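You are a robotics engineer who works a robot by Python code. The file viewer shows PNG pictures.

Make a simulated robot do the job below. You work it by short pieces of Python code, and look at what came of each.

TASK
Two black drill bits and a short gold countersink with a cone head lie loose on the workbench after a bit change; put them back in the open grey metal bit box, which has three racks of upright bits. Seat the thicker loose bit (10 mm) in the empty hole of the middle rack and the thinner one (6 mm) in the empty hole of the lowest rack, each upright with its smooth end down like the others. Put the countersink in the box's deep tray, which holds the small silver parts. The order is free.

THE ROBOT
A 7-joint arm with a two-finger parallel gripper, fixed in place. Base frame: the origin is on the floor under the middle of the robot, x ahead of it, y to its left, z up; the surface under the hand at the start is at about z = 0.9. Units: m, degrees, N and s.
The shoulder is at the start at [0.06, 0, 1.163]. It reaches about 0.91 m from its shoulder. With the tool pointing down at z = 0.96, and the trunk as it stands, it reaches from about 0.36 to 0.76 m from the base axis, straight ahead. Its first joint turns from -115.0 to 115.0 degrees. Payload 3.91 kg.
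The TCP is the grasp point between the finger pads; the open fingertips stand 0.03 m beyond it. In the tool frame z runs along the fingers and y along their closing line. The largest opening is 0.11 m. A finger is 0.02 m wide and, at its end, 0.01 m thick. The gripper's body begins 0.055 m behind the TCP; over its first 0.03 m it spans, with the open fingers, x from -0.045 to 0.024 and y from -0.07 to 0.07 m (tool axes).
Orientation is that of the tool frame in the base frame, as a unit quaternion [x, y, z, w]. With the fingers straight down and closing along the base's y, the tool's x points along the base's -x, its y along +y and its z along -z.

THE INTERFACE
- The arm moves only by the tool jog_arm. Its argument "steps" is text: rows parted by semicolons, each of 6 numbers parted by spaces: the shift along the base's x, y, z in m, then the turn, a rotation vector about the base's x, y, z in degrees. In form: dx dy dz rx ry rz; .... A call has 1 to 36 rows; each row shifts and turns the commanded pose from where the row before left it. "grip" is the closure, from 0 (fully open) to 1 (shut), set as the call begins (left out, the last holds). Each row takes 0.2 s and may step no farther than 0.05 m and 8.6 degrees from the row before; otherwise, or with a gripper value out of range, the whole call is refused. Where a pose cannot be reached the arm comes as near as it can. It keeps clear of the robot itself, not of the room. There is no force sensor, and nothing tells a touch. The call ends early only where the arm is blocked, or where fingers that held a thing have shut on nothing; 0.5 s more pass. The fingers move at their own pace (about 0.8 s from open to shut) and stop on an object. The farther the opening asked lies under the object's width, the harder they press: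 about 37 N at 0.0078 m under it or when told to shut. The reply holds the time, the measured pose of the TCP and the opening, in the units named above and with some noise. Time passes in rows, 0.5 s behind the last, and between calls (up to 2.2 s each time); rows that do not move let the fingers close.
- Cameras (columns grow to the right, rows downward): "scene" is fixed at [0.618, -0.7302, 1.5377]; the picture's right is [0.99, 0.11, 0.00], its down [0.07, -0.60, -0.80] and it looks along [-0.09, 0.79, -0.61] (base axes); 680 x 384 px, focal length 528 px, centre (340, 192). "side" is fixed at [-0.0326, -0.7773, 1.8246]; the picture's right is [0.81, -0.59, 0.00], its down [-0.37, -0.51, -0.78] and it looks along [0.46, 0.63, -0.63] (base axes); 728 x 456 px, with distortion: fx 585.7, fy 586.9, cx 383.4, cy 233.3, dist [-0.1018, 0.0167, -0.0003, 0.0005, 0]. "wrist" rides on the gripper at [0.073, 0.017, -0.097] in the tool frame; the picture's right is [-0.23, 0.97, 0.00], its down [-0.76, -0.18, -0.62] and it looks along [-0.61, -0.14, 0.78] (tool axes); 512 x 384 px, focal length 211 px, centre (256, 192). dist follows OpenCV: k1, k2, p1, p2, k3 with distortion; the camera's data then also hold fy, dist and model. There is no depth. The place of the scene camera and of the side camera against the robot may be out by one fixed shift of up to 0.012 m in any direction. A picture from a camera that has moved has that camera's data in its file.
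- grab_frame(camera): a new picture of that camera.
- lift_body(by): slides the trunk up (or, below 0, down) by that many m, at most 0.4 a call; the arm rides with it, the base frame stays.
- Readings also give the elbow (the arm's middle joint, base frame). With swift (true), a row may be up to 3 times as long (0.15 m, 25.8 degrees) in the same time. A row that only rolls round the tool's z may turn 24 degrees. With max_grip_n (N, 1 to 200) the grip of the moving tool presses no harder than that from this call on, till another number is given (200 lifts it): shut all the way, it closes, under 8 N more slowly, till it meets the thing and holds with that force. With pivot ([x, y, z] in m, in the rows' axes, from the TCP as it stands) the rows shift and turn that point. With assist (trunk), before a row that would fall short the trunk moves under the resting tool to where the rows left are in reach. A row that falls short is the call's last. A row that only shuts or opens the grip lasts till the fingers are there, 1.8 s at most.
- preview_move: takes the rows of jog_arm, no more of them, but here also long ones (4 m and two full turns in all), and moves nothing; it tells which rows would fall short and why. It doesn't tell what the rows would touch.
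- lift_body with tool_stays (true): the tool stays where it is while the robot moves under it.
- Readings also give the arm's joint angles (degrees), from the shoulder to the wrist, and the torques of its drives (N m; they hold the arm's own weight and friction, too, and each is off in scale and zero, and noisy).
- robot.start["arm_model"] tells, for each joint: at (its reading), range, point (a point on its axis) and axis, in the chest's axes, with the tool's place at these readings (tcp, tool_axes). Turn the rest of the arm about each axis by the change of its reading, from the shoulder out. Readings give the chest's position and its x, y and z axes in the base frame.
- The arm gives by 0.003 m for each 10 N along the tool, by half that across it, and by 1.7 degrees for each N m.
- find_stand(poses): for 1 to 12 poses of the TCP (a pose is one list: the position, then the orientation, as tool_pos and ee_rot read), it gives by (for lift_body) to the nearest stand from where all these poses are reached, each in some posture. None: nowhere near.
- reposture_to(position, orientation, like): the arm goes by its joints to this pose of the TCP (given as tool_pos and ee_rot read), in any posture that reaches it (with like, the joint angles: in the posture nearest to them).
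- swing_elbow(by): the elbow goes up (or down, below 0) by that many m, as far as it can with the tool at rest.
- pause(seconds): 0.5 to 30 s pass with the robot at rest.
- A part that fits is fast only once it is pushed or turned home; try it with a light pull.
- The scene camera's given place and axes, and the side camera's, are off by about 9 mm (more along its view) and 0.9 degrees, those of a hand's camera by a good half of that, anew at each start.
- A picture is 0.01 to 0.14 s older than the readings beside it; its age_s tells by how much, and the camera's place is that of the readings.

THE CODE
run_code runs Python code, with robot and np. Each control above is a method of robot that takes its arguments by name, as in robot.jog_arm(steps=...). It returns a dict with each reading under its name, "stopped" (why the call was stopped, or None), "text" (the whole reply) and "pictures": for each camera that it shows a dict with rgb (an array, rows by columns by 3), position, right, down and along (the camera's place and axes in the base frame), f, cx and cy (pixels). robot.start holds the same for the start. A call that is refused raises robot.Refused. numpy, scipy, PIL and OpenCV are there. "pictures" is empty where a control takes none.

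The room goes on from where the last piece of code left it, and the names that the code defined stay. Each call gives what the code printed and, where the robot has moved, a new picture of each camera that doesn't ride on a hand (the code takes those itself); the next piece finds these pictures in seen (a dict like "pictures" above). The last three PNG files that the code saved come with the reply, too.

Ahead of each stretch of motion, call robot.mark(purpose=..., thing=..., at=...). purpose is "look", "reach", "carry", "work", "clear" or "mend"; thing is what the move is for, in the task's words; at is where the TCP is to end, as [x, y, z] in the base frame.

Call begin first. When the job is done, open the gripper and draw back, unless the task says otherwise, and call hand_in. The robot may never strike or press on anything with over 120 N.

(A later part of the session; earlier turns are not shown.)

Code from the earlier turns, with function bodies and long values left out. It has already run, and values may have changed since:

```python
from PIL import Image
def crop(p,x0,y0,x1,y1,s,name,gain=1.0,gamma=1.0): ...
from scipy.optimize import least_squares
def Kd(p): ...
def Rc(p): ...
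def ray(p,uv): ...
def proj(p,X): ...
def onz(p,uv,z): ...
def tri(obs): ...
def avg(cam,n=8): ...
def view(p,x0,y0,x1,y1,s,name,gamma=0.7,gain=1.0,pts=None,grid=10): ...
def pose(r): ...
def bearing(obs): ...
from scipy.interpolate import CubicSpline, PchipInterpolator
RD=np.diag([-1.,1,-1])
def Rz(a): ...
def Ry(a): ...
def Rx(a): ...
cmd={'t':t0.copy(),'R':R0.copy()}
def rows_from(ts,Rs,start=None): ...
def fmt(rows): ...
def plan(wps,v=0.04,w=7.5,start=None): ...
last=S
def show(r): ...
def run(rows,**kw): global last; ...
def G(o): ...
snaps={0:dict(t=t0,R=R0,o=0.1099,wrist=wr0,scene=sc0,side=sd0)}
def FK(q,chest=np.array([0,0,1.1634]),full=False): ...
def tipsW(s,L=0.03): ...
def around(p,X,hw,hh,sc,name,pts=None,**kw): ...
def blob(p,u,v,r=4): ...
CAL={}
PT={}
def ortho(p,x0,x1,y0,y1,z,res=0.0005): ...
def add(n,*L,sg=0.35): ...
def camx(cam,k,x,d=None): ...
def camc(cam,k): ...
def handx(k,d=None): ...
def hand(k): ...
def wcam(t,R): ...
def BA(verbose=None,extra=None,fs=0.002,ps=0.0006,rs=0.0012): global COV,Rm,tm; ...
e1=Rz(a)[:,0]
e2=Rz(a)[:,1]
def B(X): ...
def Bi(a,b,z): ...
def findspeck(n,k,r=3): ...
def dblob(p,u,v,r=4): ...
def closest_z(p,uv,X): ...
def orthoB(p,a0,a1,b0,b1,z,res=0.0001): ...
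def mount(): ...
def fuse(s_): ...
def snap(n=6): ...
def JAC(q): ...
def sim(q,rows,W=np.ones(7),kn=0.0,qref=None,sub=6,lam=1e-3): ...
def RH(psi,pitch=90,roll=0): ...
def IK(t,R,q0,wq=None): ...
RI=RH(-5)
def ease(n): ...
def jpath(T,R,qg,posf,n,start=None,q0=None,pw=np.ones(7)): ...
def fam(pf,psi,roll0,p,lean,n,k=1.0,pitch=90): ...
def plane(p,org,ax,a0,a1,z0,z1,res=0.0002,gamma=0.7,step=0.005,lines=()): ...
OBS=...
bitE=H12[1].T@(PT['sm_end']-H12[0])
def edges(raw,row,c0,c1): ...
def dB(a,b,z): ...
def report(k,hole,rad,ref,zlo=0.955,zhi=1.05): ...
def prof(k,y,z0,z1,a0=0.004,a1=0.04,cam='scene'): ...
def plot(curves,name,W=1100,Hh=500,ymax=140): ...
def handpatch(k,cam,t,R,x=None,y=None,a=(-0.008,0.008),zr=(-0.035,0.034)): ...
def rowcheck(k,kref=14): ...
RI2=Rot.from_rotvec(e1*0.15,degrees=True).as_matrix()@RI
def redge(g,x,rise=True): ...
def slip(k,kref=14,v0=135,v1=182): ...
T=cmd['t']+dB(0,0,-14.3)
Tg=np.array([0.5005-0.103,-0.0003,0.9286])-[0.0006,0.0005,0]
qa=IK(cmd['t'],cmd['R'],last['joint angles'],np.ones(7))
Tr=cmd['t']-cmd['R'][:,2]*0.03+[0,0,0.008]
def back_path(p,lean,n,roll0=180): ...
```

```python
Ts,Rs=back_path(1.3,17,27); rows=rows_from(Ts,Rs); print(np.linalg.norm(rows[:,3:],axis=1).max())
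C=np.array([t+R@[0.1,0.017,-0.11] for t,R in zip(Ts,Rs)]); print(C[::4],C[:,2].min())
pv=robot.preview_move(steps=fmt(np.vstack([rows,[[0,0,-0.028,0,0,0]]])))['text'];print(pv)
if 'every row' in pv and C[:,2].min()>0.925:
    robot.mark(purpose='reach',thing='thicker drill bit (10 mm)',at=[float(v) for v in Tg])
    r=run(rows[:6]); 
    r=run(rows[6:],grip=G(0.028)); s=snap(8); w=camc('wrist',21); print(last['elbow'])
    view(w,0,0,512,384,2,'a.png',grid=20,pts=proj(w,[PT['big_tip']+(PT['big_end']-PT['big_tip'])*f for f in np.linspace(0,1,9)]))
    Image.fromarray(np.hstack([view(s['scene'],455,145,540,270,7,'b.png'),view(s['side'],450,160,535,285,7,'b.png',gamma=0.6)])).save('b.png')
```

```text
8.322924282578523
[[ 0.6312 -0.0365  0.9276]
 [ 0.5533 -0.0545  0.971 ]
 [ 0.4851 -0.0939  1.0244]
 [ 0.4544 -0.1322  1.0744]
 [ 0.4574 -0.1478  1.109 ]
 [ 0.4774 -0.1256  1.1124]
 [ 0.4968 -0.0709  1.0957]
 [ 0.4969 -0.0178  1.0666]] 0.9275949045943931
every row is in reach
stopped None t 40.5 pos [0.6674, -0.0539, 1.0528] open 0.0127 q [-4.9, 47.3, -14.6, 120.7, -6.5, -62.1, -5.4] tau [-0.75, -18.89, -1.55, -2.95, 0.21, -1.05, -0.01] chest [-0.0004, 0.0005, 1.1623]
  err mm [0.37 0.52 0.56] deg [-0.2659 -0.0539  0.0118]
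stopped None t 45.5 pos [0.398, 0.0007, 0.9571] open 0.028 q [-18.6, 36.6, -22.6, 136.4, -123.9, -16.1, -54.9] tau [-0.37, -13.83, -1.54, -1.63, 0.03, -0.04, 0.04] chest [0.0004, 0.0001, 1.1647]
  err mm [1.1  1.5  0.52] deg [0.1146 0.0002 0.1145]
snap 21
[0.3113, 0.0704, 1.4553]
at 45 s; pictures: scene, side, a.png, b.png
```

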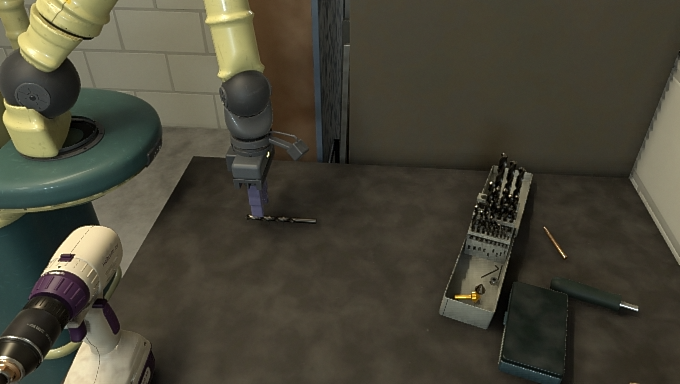

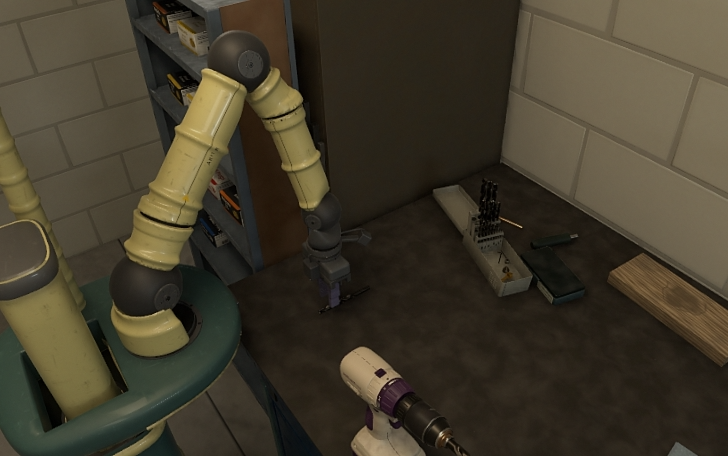

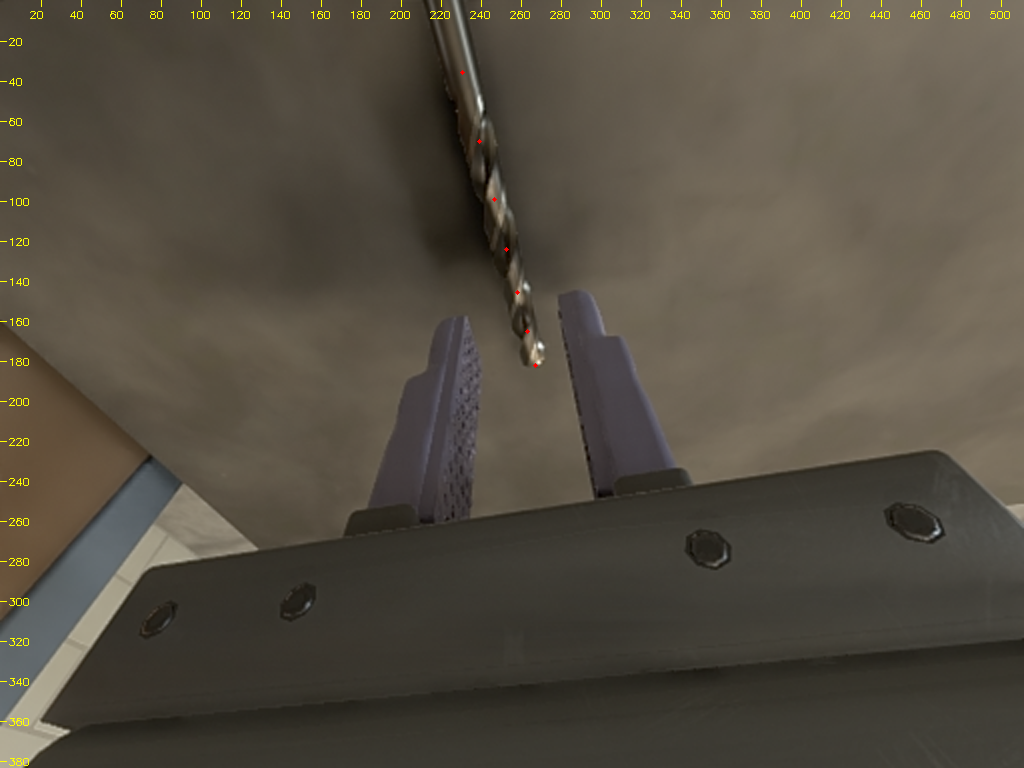

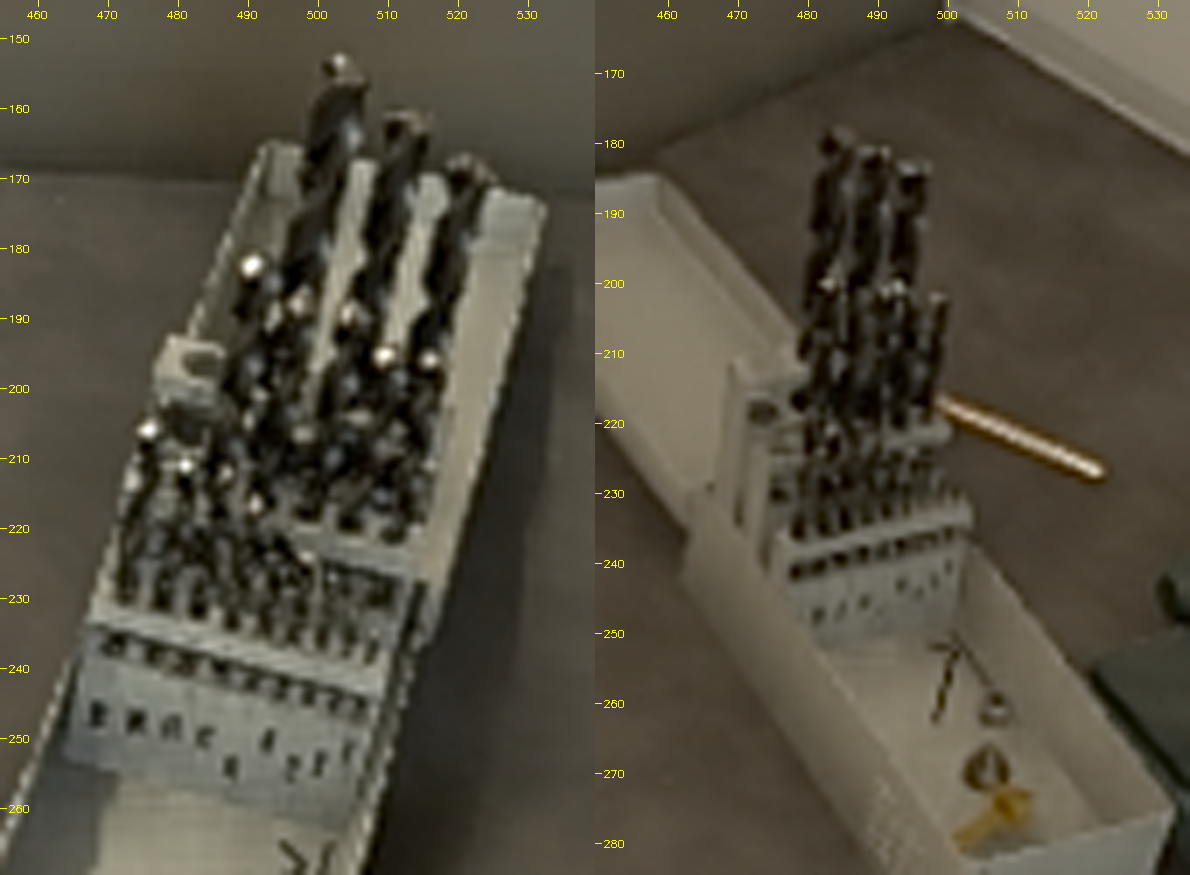

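```python
H=hand(21)
A=[H[1].T@(onz(w,uv,CAL['zt']+0.005)-H[0]) for uv in[(221,0),(231,40),(266,182)]];print(A)
dy=np.interp(0,[A[2][0],A[0][0]],[A[2][1],A[0][1]]);print(dy)
Rg=cmd['R'].copy(); Tg=cmd['t']+Rg[:,1]*dy; Tg[2]=0.9293
robot.mark(purpose='reach',thing='thicker drill bit (10 mm)',at=[float(v) for v in Tg])
r=run(plan([(Tg,Rg)],v=0.011))
r=run(np.zeros((1,6)),grip=1.0,max_grip_n=18)
s=snap(6)
robot.mark(purpose='carry',thing='thicker drill bit (10 mm)',at=[0.755,-0.041,1.03])
r=run(plan([(Tg+[0,0,0.022],Rg)],v=0.009))
s=snap(6)
Image.fromarray(np.hstack([view(snaps[k]['wrist'],195,0,295,220,5,'b.png',gamma=0.6) for k in(22,23)])).save('b.png')
Image.fromarray(np.vstack([view(snaps[k]['scene'],235,190,325,230,12,'c.png') for k in(22,23)])).save('c.png')
```

```text
[array([0.0839, 0.0009, 0.0495]), array([0.0674, 0.0008, 0.0495]), array([-0.0299, -0.    ,  0.0495])]
0.000213463378286565
stopped None t 46.6 pos [0.3974, -0.0007, 0.9293] open 0.0279 q [-11.4, 39.8, -13.9, 136.3, -117.7, -10.1, -61.2] tau [-1.03, -14.94, -1.32, -1.32, -0.12, -0.11, 0.0] chest [0.0003, 0.0002, 1.1647]
  err mm [ 0.5   0.31 -0.  ] deg [-0.1146  0.0002 -0.0001]
stopped None t 47.8 pos [0.3974, -0.0004, 0.9293] open 0.009 q [-11.6, 39.8, -14.1, 136.2, -117.8, -10.2, -61.0] tau [-0.36, -14.52, -1.16, -1.15, -0.05, 0.13, -0.02] chest [0.0004, 0.0003, 1.1647]
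  err mm [ 0.5   0.61 -0.  ] deg [-0.1146  0.0002 -0.0001]
snap 22
stopped None t 49.1 pos [0.3975, 0.0008, 0.9521] open 0.009 q [-18.0, 37.2, -21.7, 136.5, -122.6, -15.4, -56.0] tau [-1.08, -14.11, -2.1, -1.79, -0.14, -0.04, 0.0] chest [0.0004, 0.0003, 1.1647]
  err mm [0.6  1.81 0.8 ] deg [-0.1146  0.0002 -0.0001]
snap 23
at 49 s; pictures: scene, side, b.png, c.png
```

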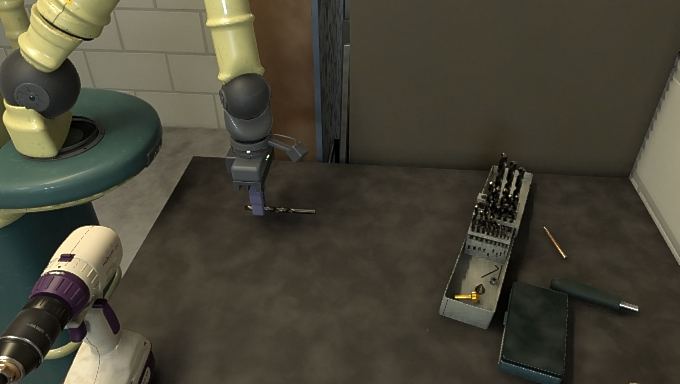

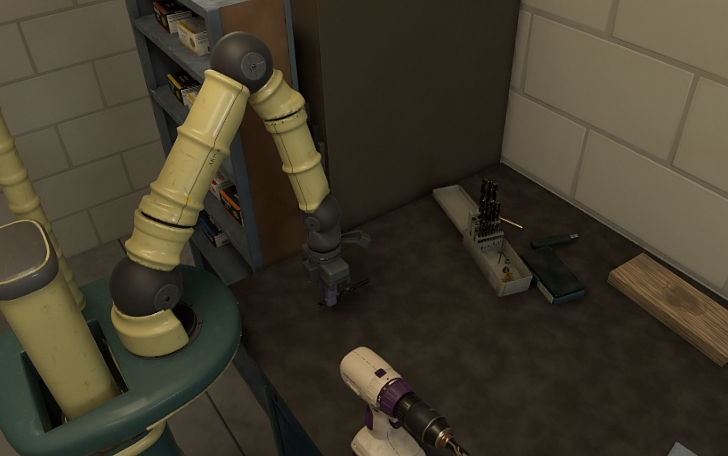

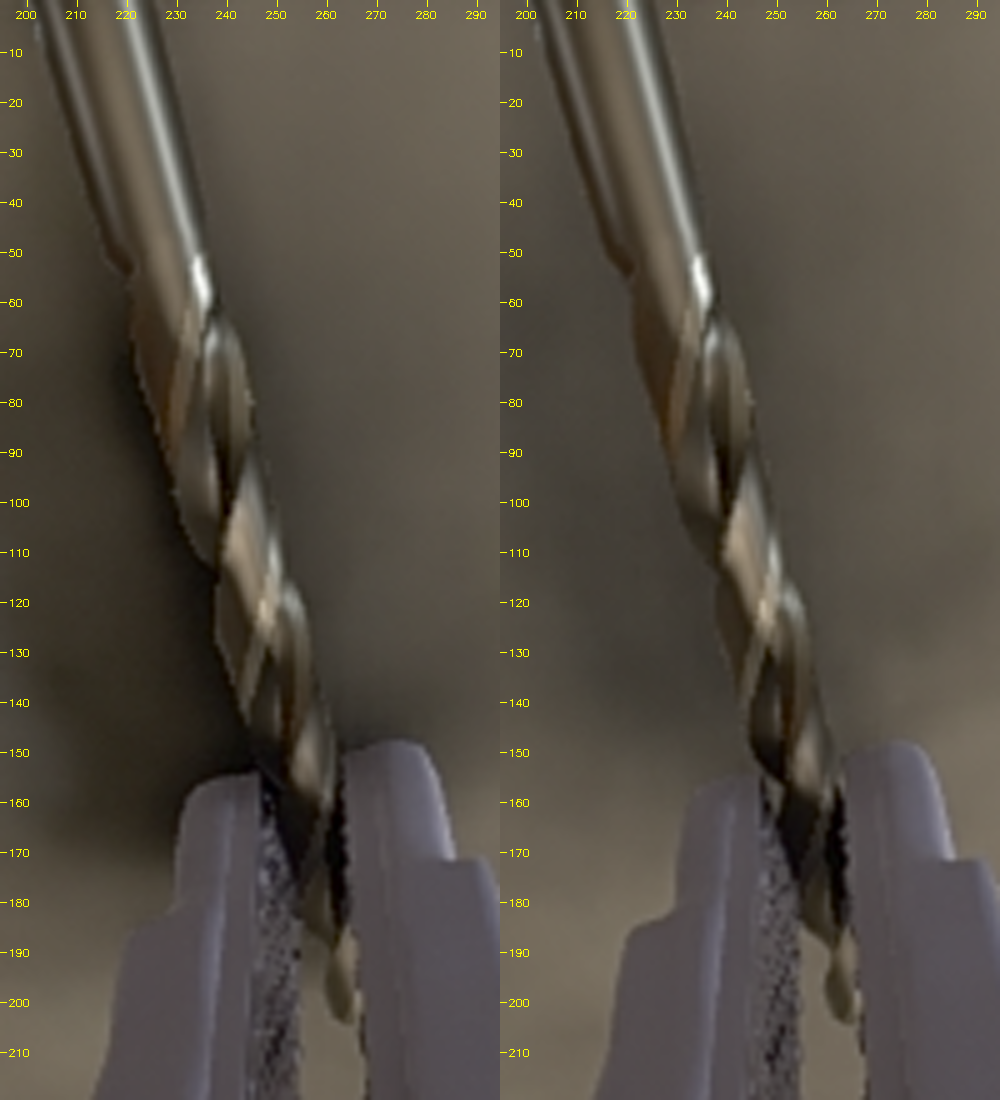

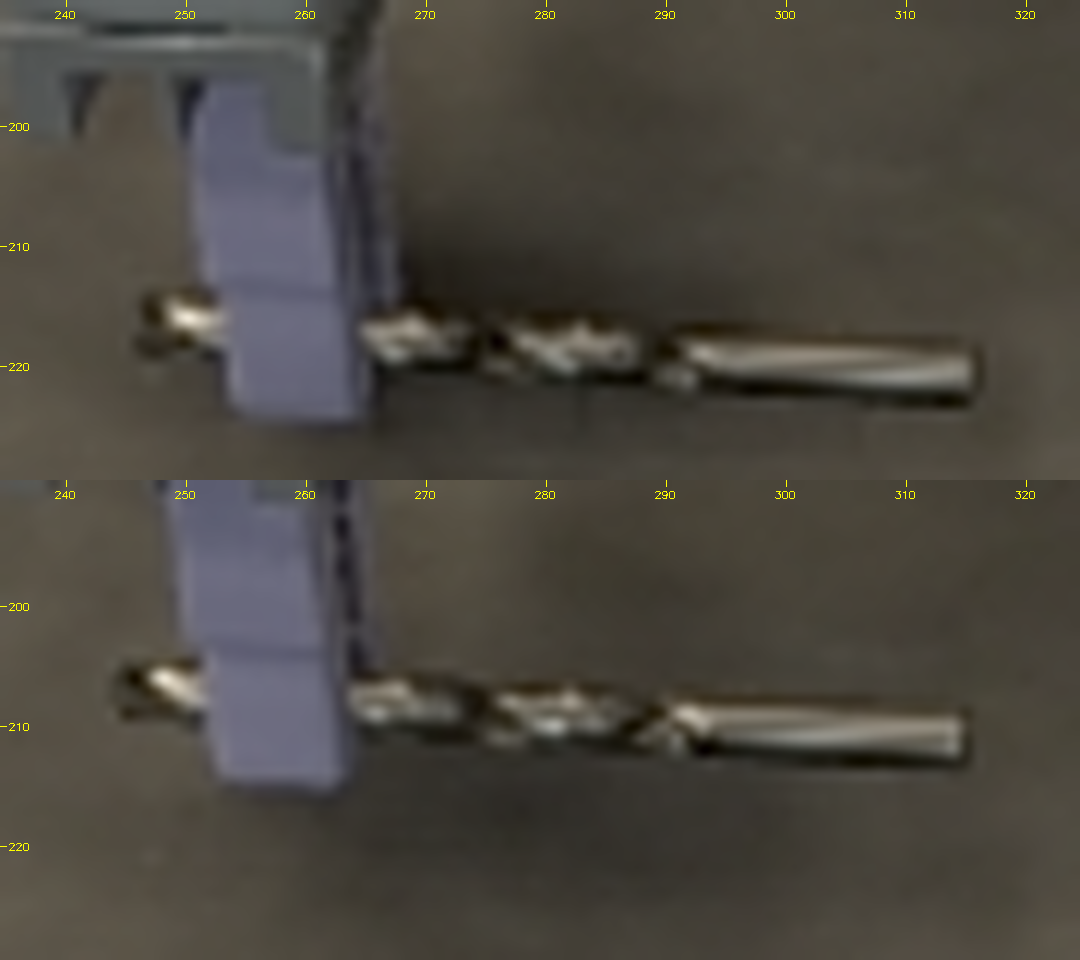

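```python
bitE6=bitE.copy()
def pl2uv(k,a,b,z): return tuple(proj(camx('wrist',k,CAL['wrist']),Bi(a/1000,b/1000,z/1000))[0])
for n,b,z in[('m_fl',158.7,983.0),('m_bl',173.3,982.9),('m_fr',146.3,971.0),('t_fl',181.9,1004.1),('l_fl',136.8,959.9),('l_bl',147.1,959.8),('l_fr',132.8,957.5)]: add(n,('w',20,*pl2uv(20,18.3,b,z)),sg=0.5)
for n,u,v in[('m_fl',264.8,21.3),('m_bl',295.8,12.3),('m_fr',236.3,30.8),('t_fl',317,60.5),('t_bl',349.5,50.3)]: add(n,('w',15,u,v),sg=.5)
add('m_fr',('w',9,355,193.5),sg=.8)
add('wall1',('w',14,412.3,72),('w',15,398,83),sg=.5)
def struct(X,zt):
    b={n:B(X[n]) for n in X if n.startswith(('m_','l_','t_','H'))}; r=[]
    for g,h in((['m_fl','m_bl','m_fr'],'Hm'),(['l_fl','l_bl','l_fr'],'Hl'),(['t_fl','t_bl'],'Ht')):
        r+=[(b[n][2]-b[g[0]][2])/0.0001 for n in g[1:]]+[(b[h][2]+0.0005-b[g[0]][2])/0.0003]
        r+=[(b[h][1]-(b[g[0]][1]+b[g[1]][1])/2)/0.0003]
    r+=[(b[n][0]-b['m_fl'][0])/0.0002 for n in('m_bl','l_fl','l_bl','t_fl','t_bl')]
    return np.array(r)
BA(verbose=['big'],ps=0.0007,rs=0.0015,extra=struct)
for n in PT:
    if n.startswith(('H','m_','l_','t_','top')): print(n,B(PT[n])*1000)
cs=[camc('wrist',4),camc('wrist',9),camc('scene',0)]
Image.fromarray(np.vstack([np.hstack([orthoB(p,0,0.04,0.145,0.177,PT['m_fl'][2]) for p in cs]),np.hstack([orthoB(p,0,0.04,0.125,0.155,PT['l_fl'][2]) for p in cs])])).save('a.png')
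H12=hand(12); bitE6=H12[1].T@(PT['sm_end']-H12[0]); print(bitE6)
for k in(14,15,20): H=hand(k); print(k,B(H[0]+H[1]@bitE6)*1000,B(snaps[k]['ct']+snaps[k]['cR']@bitE6)*1000)
H=hand(22); bitE=H[1].T@(PT['big_end']-H[0]); print('10 mm end in tool',bitE,H[1].T@(PT['big_tip']-H[0]))
```

```text
cost 150.94276733072886 n 294
{'scene': array([0.0065, 0.0028, 0.0014, 0.0007, 0.0031, 0.0146, 0.0002]), 'side': array([ 0.004 ,  0.0004,  0.0056, -0.0043,  0.    ,  0.0051,  0.0006]), 'wrist': array([-0.0028, -0.0018,  0.0076,  0.0038,  0.0028,  0.0085,  0.0015]), 'L': np.float64(0.027568715069295868), 'do': np.float64(0.0006119890172519075), 'hw': np.float64(0.009675283946653821), 'zt': np.float64(0.9022772163449057), 'rd': np.float64(8.678667298254898e-05)}
touch z 0.9298459314142016 +- 0.000496256294273233
 d 0 [0.26 0.06 0.18] [-0.   -0.01  0.  ] hand-reading [0.67 0.44 0.15] hand-cmd [0.67 0.44 0.15]
 d 1 [-0.25 -0.73 -0.36] [-0.01  0.01 -0.01] hand-reading [-0.2  -0.88 -0.39] hand-cmd [-0.1   1.52  0.02]
 d 2 [ 0.07 -0.24 -0.58] [-0.  0. -0.] hand-reading [-0.34 -0.08 -0.4 ] hand-cmd [ 0.16 -0.68  0.01]
 d 3 [-0.31  0.67  0.64] [ 0.01 -0.01  0.  ] hand-reading [-0.53  1.07  0.6 ] hand-cmd [ 0.86 -0.02  0.29]
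 d 4 [-0.27  0.13 -0.34] [-0.    0.    0.01] hand-reading [-0.01 -0.25 -0.23] hand-cmd [-0.83  0.17  2.04]
 d 5 [ 0.27  0.18 -0.08] [ 0.   -0.    0.01] hand-reading [ 0.21  0.33 -0.38] hand-cmd [1.21 1.38 1.26]
 d 8 [-0.82 -0.02  0.41] [-0.    0.01 -0.01] hand-reading [-0.05 -0.05  0.47] hand-cmd [-0.45  0.02  0.86]
 d 9 [-0.63  0.54 -0.02] [0.01 0.01 0.  ] hand-reading [-0.67  0.99 -0.  ] hand-cmd [1.13 0.59 1.29]
 d 10 [ 0.   -0.07 -0.19] [-0. -0. -0.] hand-reading [0.15 0.76 0.13] hand-cmd [0.36 1.45 1.02]
 d 14 [0.24 0.19 0.66] [-0. -0.  0.] hand-reading [0.61 0.43 0.95] hand-cmd [2.35 0.49 1.13]
 d 15 [-0.05 -1.41  2.52] [ 0.   -0.01  0.  ] hand-reading [ 0.67 -1.74  2.61] hand-cmd [ 0.44 -0.25  2.59]
 d 20 [-0.35 -0.96  2.66] [-0.   -0.02 -0.01] hand-reading [ 0.39 -1.03  3.07] hand-cmd [ 0.78 -0.26  2.35]
big_end [ 0.5003 -0.0003  0.9071] [0.5 0.7 0.9]
big_tip [ 0.3686 -0.0002  0.9077] [0.8 0.9 1. ]
  res (('scene', 0), 'top65', array([1.2452, 0.4007]))
  res (('scene', 0), 'top95', array([ 1.4299, -0.0074]))
  res (('side', 14), ('F', -1, 1), array([-0.0616,  1.2474]))
  res (('wrist', 4), 'l_fr', array([-0.4529, -2.3027]))
  res (('wrist', 9), 'l_fr', array([ 0.0827, -1.545 ]))
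  res (('wrist', 9), 'm_fr', array([-0.8451,  2.0313]))
  res (('wrist', 15), 'm_fr', array([ 1.2305, -0.9053]))
  res (('wrist', 20), 'l_fr', array([-2.3724,  5.5343]))
Hl [ 19.4514 139.3602 961.9275]
Hm [ 12.1361 160.5197 981.8573]
Ht [  15.0131  182.1009 1000.8439]
l_bl [  4.4433 143.7635 962.3637]
l_fl [  4.5586 134.6179 962.4568]
l_fr [ 66.0499 131.1366 964.5061]
m_bl [  4.5999 166.8178 982.3949]
m_fl [  4.5052 154.0395 982.2255]
t_bl [   4.5906  190.259  1000.9057]
t_fl [   4.3612  174.3139 1000.9231]
top65 [  10.9936  139.3543 1012.396 ]
top95 [  24.5796  160.4203 1048.2626]
m_fr [ 74.4149 153.9409 982.4734]
[0.0833 0.0002 0.025 ]
14 [ 23.2456 114.265  983.1473] [ 21.0155 113.4814 982.0033]
15 [ 18.7717 138.2185 969.5813] [ 18.2027 138.7853 967.0033]
20 [ 18.2917 138.7284 943.8523] [ 17.5103 138.8047 941.5182]
10 mm end in tool [0.1032 0.0008 0.0226] [-0.0285  0.0008  0.0221]
at 49 s; pictures: a.png
```

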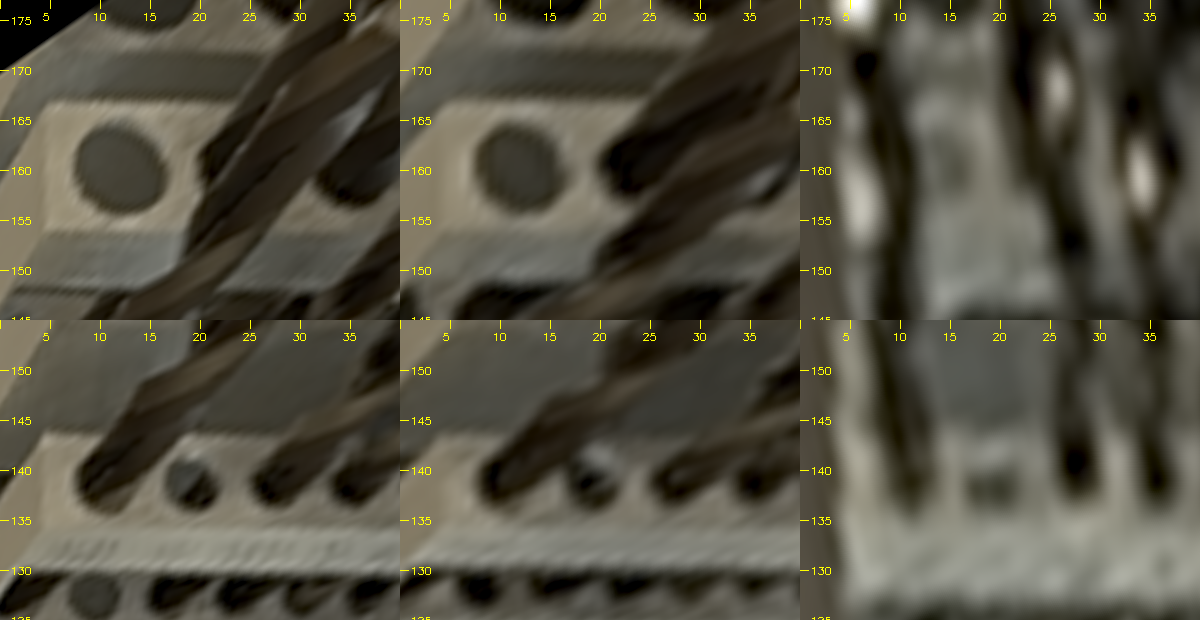

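```python
OBS=[o for o in OBS if not(o[0]=='l_fr') and not(o[0]=='m_fr')]
for n in('l_fr','m_fr'): PT.pop(n)
def struct(X,zt):
    b={n:B(X[n]) for n in X if n.startswith(('m_','l_','t_','H'))}; r=[]
    for g,h in((['m_fl','m_bl'],'Hm'),(['l_fl','l_bl'],'Hl'),(['t_fl','t_bl'],'Ht')):
        r+=[(b[n][2]-b[g[0]][2])/0.0002 for n in g[1:]]+[(b[h][2]+0.0005-b[g[0]][2])/0.0003]
        r+=[(b[h][1]-(b[g[0]][1]+b[g[1]][1])/2)/0.0003]
    r+=[(b[n][0]-b['m_fl'][0])/0.0002 for n in('m_bl','l_fl','l_bl','t_fl','t_bl')]
    return np.array(r)
_ls=least_squares
def least_squares(f,x0,**k):
    if 'max_nfev' in k:
        x0=_ls(f,x0,x_scale=0.001,max_nfev=15).x
    return _ls(f,x0,**k)
BA(verbose=['zz'],ps=0.0007,rs=0.0015,extra=struct)
for n in PT:
    if n.startswith(('H','m_','l_','t_','top')): print(n,B(PT[n])*1000)
bitE=np.array([0.1032,0.00035,0.023])
T1=Bi(-0.014,0.1598,0.990)-RI2@bitE; print(T1)
qa=IK(cmd['t'],cmd['R'],last['joint angles'],np.ones(7))
pf=PchipInterpolator([0,0.25,0.55,0.8,1],[cmd['t'],[0.455,-0.006,1.025],[0.555,-0.016,1.085],[0.645,-0.022,1.099],T1])
for p,lean in[(1.3,17),(1.15,17),(1.3,24),(1.15,10)]:
    Ts,Rs=fam(pf,-5,180,p,lean,28); Rs[-1]=RI2; rows=rows_from(Ts,Rs); o=sim(qa,rows,sub=3)
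    print(p,lean,np.round(o[-1][:7]),'rot',np.linalg.norm(rows[:,3:],axis=1).max().round(1),'dq',np.abs(np.diff(o[:,:7],axis=0)).max(0).round(1),'len',np.linalg.norm(np.diff(o[:,:7],axis=0),axis=1).sum().round(),'ey',o[:,8].min().round(2),o[:,8].max().round(2))
Ts,Rs=fam(pf,-5,180,1.3,17,28); Rs[-1]=RI2; rows=rows_from(Ts,Rs)
print(np.array([B(t+R@bitE) for t,R in zip(Ts,Rs)])[::2]); print(robot.preview_move(steps=fmt(rows))['text'])
```

```text
cost 43.7642275985708 n 286
{'scene': array([ 0.0064,  0.0018,  0.0002, -0.0016,  0.0037,  0.0154, -0.    ]), 'side': array([ 0.0043,  0.0006,  0.0051, -0.0049,  0.    ,  0.0057,  0.0003]), 'wrist': array([-0.0029, -0.0027,  0.0085,  0.0044,  0.0033,  0.0086,  0.0008]), 'L': np.float64(0.02910679943415458), 'do': np.float64(0.000710019872828666), 'hw': np.float64(0.009746206364659421), 'zt': np.float64(0.9004290477824008), 'rd': np.float64(-3.301053867960908e-05)}
touch z 0.9295358472165555 +- 0.00048346328491627574
 d 0 [0.43 0.3  0.52] [-0.   -0.03  0.01] hand-reading [0.88 0.69 0.52] hand-cmd [0.88 0.69 0.52]
 d 1 [ 0.09 -0.88 -0.52] [-0.    0.01 -0.04] hand-reading [ 0.12 -1.05 -0.55] hand-cmd [ 0.22  1.35 -0.14]
 d 2 [ 0.31 -0.53 -0.87] [-0.02  0.   -0.  ] hand-reading [-0.1  -0.41 -0.67] hand-cmd [ 0.4  -1.01 -0.26]
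 d 3 [-0.24  0.27  0.33] [ 0.03 -0.03  0.01] hand-reading [-0.42  0.71  0.28] hand-cmd [ 0.97 -0.38 -0.03]
 d 4 [ 0.14  0.06 -0.21] [ 0.01  0.01 -0.  ] hand-reading [ 0.4  -0.31 -0.12] hand-cmd [-0.42  0.11  2.15]
 d 5 [ 0.57  0.06 -0.22] [-0.   -0.01  0.05] hand-reading [ 0.57  0.25 -0.5 ] hand-cmd [1.57 1.3  1.14]
 d 8 [-0.35  0.09  0.27] [-0.01  0.02 -0.03] hand-reading [0.4  0.03 0.32] hand-cmd [-0.    0.1   0.71]
 d 9 [-0.37  0.58  0.23] [0.01 0.   0.01] hand-reading [-0.41  1.04  0.26] hand-cmd [1.39 0.64 1.55]
 d 10 [-0.14 -0.06 -0.43] [-0.01 -0.01 -0.01] hand-reading [ 0.03  0.76 -0.13] hand-cmd [0.24 1.45 0.76]
 d 14 [-0.19  0.05  0.27] [-0.01  0.   -0.01] hand-reading [0.18 0.28 0.55] hand-cmd [1.92 0.34 0.73]
 d 15 [-0.05 -0.28  0.3 ] [ 0.01 -0.03  0.01] hand-reading [ 0.65 -0.62  0.42] hand-cmd [0.42 0.87 0.4 ]
 d 20 [-0.28  0.26  0.23] [-0.   -0.01  0.01] hand-reading [0.48 0.22 0.63] hand-cmd [ 0.87  0.99 -0.09]
Hl [ 20.8888 140.8704 959.0942]
Hm [ 13.4568 162.1402 979.5246]
Ht [ 16.3646 184.152  998.1588]
l_bl [  5.7898 145.392  959.4576]
l_fl [  5.8505 136.1192 959.4863]
m_bl [  5.8346 168.4759 979.8897]
m_fl [  5.8254 155.5817 979.8863]
t_bl [  5.8849 191.9987 998.5772]
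t_fl [  5.8476 176.2433 998.6008]
top65 [  10.9625  139.0873 1011.6041]
top95 [  24.7976  160.3398 1047.2698]
[ 0.7279 -0.035   1.0932]
1.3 17 [ -9.  53. -15. 110.   5. -70.  11.] rot 8.1 dq [1.5 3.  1.8 3.4 7.8 3.9 3.8] len 176.0 ey 0.02 0.07
1.15 17 [ -3.  52.  -7. 110.   4. -71.   4.] rot 8.2 dq [1.8 2.9 1.7 3.5 6.7 3.6 3.4] len 172.0 ey 0.01 0.06
1.3 24 [ -8.  52. -13. 110.   5. -71.   9.] rot 8.3 dq [1.5 3.1 1.4 3.4 7.7 3.9 3.8] len 174.0 ey 0.0 0.06
1.15 10 [ -5.  52.  -9. 110.   4. -71.   6.] rot 8.0 dq [1.8 2.8 2.  3.5 7.7 3.7 4.1] len 180.0 ey 0.02 0.06
[[-0.2589  0.113   0.9348]
 [-0.2412  0.095   0.9605]
 [-0.2253  0.0746  0.9851]
 [-0.2138  0.0556  1.0038]
 [-0.2052  0.0403  1.0172]
 [-0.1977  0.0308  1.0268]
 [-0.1904  0.0283  1.0312]
 [-0.1823  0.0334  1.0293]
 [-0.1716  0.0456  1.0226]
 [-0.1552  0.0639  1.0152]
 [-0.1313  0.0862  1.0071]
 [-0.0991  0.1104  0.9989]
 [-0.0595  0.1347  0.993 ]
 [-0.022   0.1553  0.9903]]
every row is in reach
at 49 s; pictures: scene, side
```

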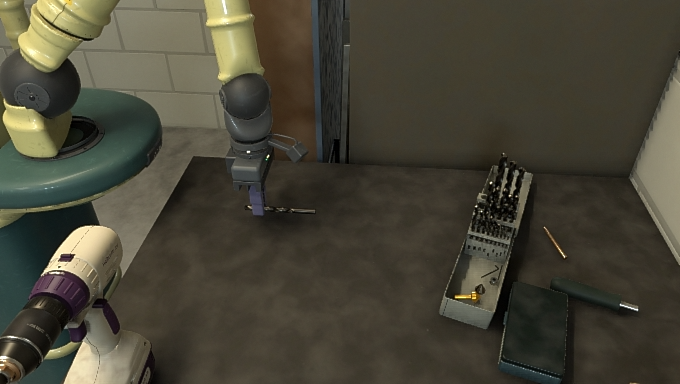

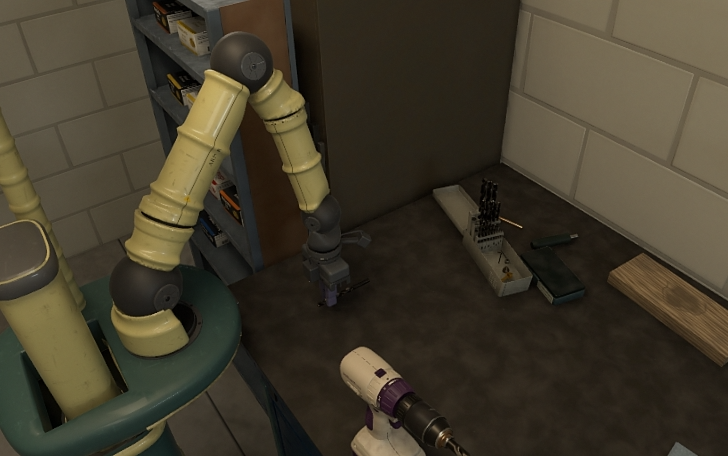

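```python
bitE=np.array([0.1032,0.00035,0.0246])
TH=snaps[19]['ct']+dB(-7.43,21.27,0)+0.002*RI2[:,2]; TH[2]=0.9799+0.1032; print(TH)
T1=TH+dB(-24,0,7)
pf=PchipInterpolator([0,0.25,0.55,0.8,1],[cmd['t'],[0.455,-0.006,1.025],[0.555,-0.016,1.085],[0.645,-0.022,1.097],T1])
Ts,Rs=fam(pf,-5,180,1.15,17,28); Rs[-1]=RI2; rows=rows_from(Ts,Rs)
E=np.array([t+R@bitE for t,R in zip(Ts,Rs)]); pv=robot.preview_move(steps=fmt(rows))['text'];print(pv,E[:,2].min())
if 'every row' in pv and E[:,2].min()>0.92:
    robot.mark(purpose='carry',thing='thicker drill bit (10 mm)',at=[float(v) for v in T1])
    r=run(rows); s=snap(14); k=24
    H=hand(k); Eb=B(H[0]+H[1]@bitE); print(Eb)
    Image.fromarray(plane(camc('wrist',k),Bi(Eb[0],0,0),e2,0.13,0.2,1.0,1.125,res=0.000125,lines=[Eb[1]-0.005,Eb[1]+0.005])[0]).save('a.png')
    ym=B(PT['Hm'])[1]
    Image.fromarray(plane(camc('scene',k),Bi(0,ym,0),e1,-0.03,0.045,0.965,1.125,res=0.00015,lines=[Eb[0]-0.005,Eb[0]+0.005,0.0085,0.0185])[0]).save('b.png')
    Image.fromarray(np.hstack([view(snaps[j]['wrist'],195,0,295,220,5,'c.png',gamma=0.6) for j in(23,24)])).save('c.png')
```

```text
[ 0.7511 -0.0418  1.0831]
every row is in reach 0.9338598890869858
stopped None t 55.0 pos [0.729, -0.034, 1.0894] open 0.009 q [-2.1, 52.4, -5.6, 109.0, 3.7, -71.2, 3.4] tau [-0.67, -20.8, -0.78, -3.98, 0.0, -1.15, -0.07] chest [0.0005, 0.0001, 1.1647]
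  err mm [ 0.84  0.6  -0.7 ] deg [ 0.0155 -0.043   0.1371]
snap 24
[-0.0114  0.1615  0.9866]
at 55 s; pictures: scene, side, a.png, b.png, c.png
```

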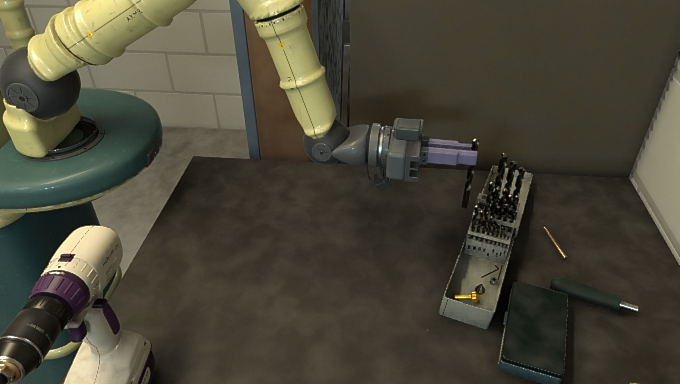

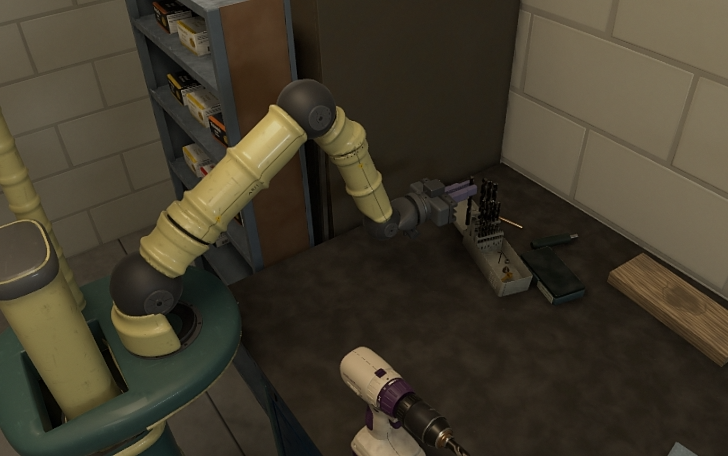

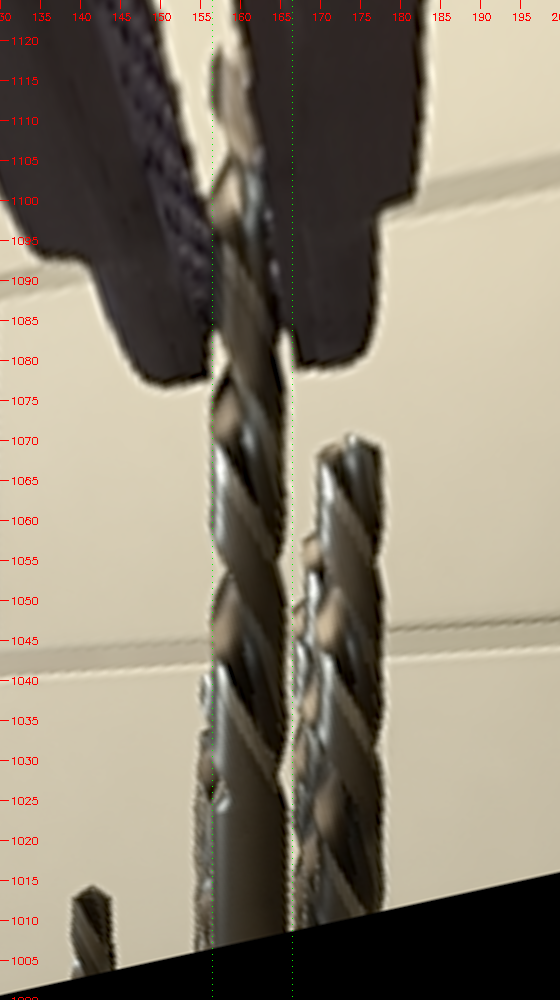

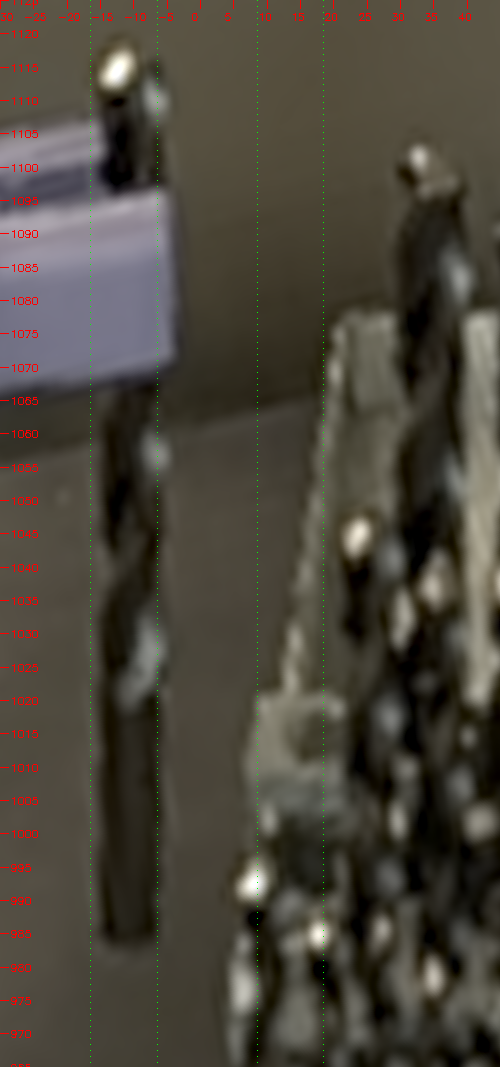

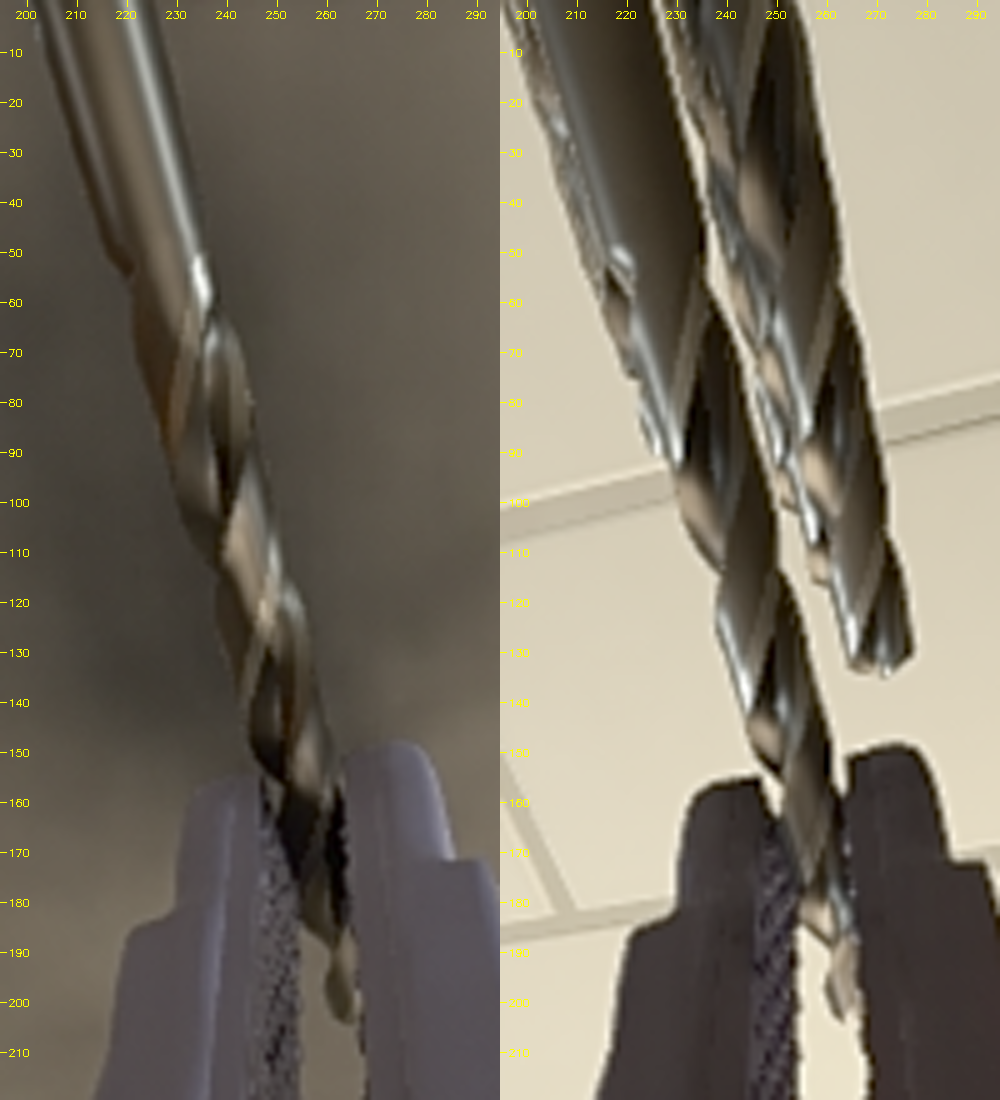

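```python
yl=B(PT['Hl'])[1]
plot([prof(24,ym,0.989,1.0,-0.022,0.034),prof(24,ym,1.005,1.017,-0.022,0.034),prof(24,ym,1.03,1.065,-0.022,0.034),prof(13,yl,0.9576,0.9596,-0.022,0.034),prof(18,yl,0.963,0.971,-0.022,0.034),prof(13,ym,0.978,0.981,-0.022,0.034)],'a.png',W=1400)
def both(c,a1v,b0,b1,z0,z1,step=0.002):
    raw=plane(c,Bi(a1v,0,0),e2,b0,b1,z0,z1,res=0.0001)[1].mean(2); x=b0*1000+np.arange(raw.shape[1])*0.1
    return np.array([[z1-i*0.0001,redge(raw[i-3:i+4].mean(0),x,False),redge(raw[i-3:i+4].mean(0),x)] for i in range(5,raw.shape[0]-5,int(step/0.0001))])
def env(o): return np.nanmin(o[:,1]).round(2) if np.isfinite(o[:,1]).any() else None,np.nanmax(o[:,2]).round(2) if np.isfinite(o[:,2]).any() else None
def lat(k):
    c=camc('wrist',k); H=hand(k); Eb=B(H[0]+H[1]@bitE); z=Eb[2]
    print(k,'cam',B(c['position'])*1000,'end',Eb*1000)
    if k>=24:
        print(' held upper',env(both(c,Eb[0],Eb[1]-0.007,Eb[1]+0.0063,z+0.068,z+0.088,0.001)),'lower right',both(c,Eb[0],Eb[1]-0.007,Eb[1]+0.0056,z+0.0235,z+0.036,0.003)[:,2].round(2))
    print(' 6.5 bit',env(both(c,0.012,0.135,0.147,max(0.995,z+0.0195) if k>=24 else 0.998,1.0105,0.001)))
    print(' b1 right',[env(both(c,0.0319,0.18,0.194,a,a+0.025,0.001))[1] for a in(1.012,1.037,1.06)] if k>=24 else [env(both(c,0.0319,0.18,0.194,a,a+0.022,0.001))[1] for a in(1.016,1.037)])
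for k in(14,15,20,24): lat(k)
```

```text
14 cam [-92.0988 102.5286 995.2856] end [ 22.5149 113.9855 962.8573]
 6.5 bit (np.float64(136.45), None)
 b1 right [np.float64(188.84), np.float64(188.94)]
15 cam [-96.5575 128.004  980.0139] end [ 18.0498 139.3269 947.516 ]
 6.5 bit (np.float64(136.17), np.float64(143.4))
 b1 right [np.float64(189.53), np.float64(189.54)]
20 cam [-96.9741 128.4016 954.136 ] end [ 17.562  140.0956 921.5188]
 6.5 bit (np.float64(137.5), np.float64(143.8))
 b1 right [np.float64(189.88), np.float64(189.92)]
24 cam [-126.0215  149.6008 1019.0039] end [-11.4376 161.5323 986.6417]
 held upper (np.float64(156.2), np.float64(165.93)) lower right [   nan 166.18    nan    nan]
 6.5 bit (np.float64(136.66), np.float64(142.94))
 b1 right [np.float64(188.88), np.float64(188.83), np.float64(188.78)]
at 55 s; pictures: a.png
```

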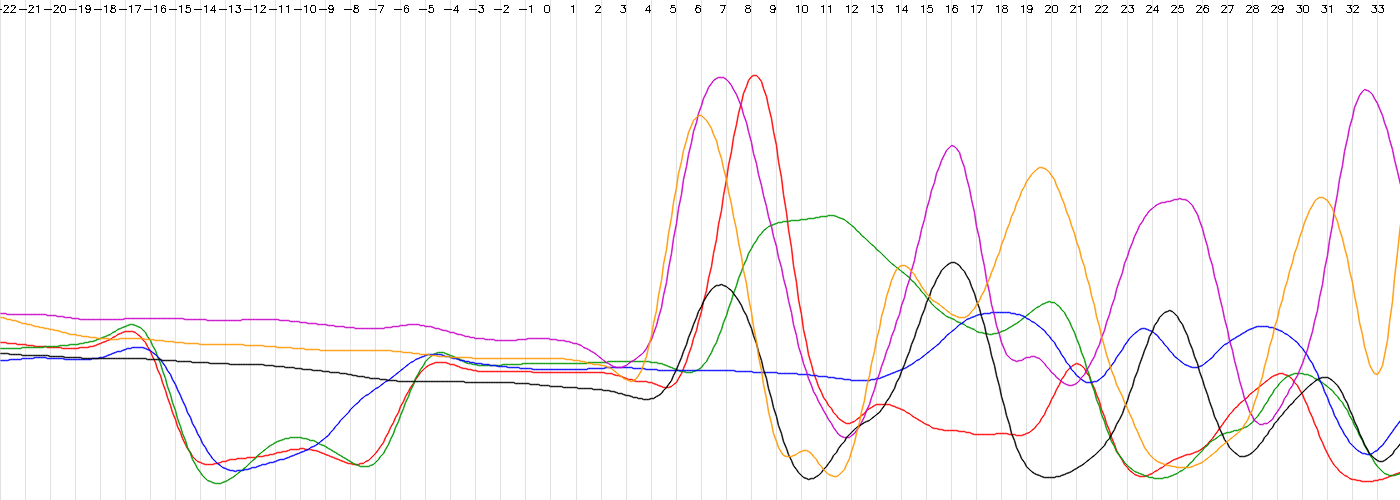

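```python
T=cmd['t']+dB(23.4,-0.25,-4.3)
robot.mark(purpose='carry',thing='thicker drill bit (10 mm)',at=[float(v) for v in T])
r=run(plan([(cmd['t']+dB(19,-0.2,-1.5),RI2),(T,RI2)],v=0.006)); s=snap(16); k=25
lat(25)
H=hand(k); Eb=B(H[0]+H[1]@bitE)
ims=[plane(camc('scene',j),Bi(0,ym,0),e1,o_-0.018,o_+0.018,0.965,1.125,res=0.00015,lines=[o_-0.005,o_+0.005]) for j,o_ in((25,0.0128),(24,0.0128),(24,-0.0107))]
Image.fromarray(np.hstack([ims[0][0],np.clip(128+2*(ims[0][1]-ims[1][1]),0,255).astype(np.uint8),ims[1][0],ims[2][0]])).save('b.png')
def sh(c,d): return c[0]+d,c[1]
plot([prof(25,ym,1.025,1.06,-0.004,0.028),sh(prof(24,ym,1.0293,1.0643,-0.0275,0.0045),23.5),prof(25,ym,1.005,1.015,-0.004,0.028),prof(25,ym,1.095,1.113,-0.004,0.028),sh(prof(24,ym,1.0993,1.1173,-0.0275,0.0045),23.5)],'a.png')
plot([handpatch(j,'scene',snaps[j]['ct'],snaps[j]['cR'],y=-0.015,a=(-0.006,0.004),zr=(-0.012,0.036)) for j in(24,25)],'c.png',ymax=170)
```

```text
stopped None t 56.5 pos [0.7519, -0.0415, 1.085] open 0.009 q [-1.3, 54.2, -5.8, 104.0, 3.1, -68.0, 3.6] tau [-0.63, -21.93, -0.85, -4.15, 0.01, -1.28, -0.05] chest [0.0005, 0.0003, 1.1647]
  err mm [ 1.5   0.41 -0.79] deg [-0.0656 -0.0393  0.0561]
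snap 25
25 cam [-102.1286  149.9541 1015.0316] end [ 12.467  161.7115 982.647 ]
 held upper (np.float64(156.55), np.float64(166.29)) lower right [166.44 166.46 166.42 166.42]
 6.5 bit (np.float64(137.25), np.float64(143.97))
 b1 right [np.float64(189.34), np.float64(189.32), np.float64(189.39)]
at 56 s; pictures: scene, side, b.png, a.png, c.png
```

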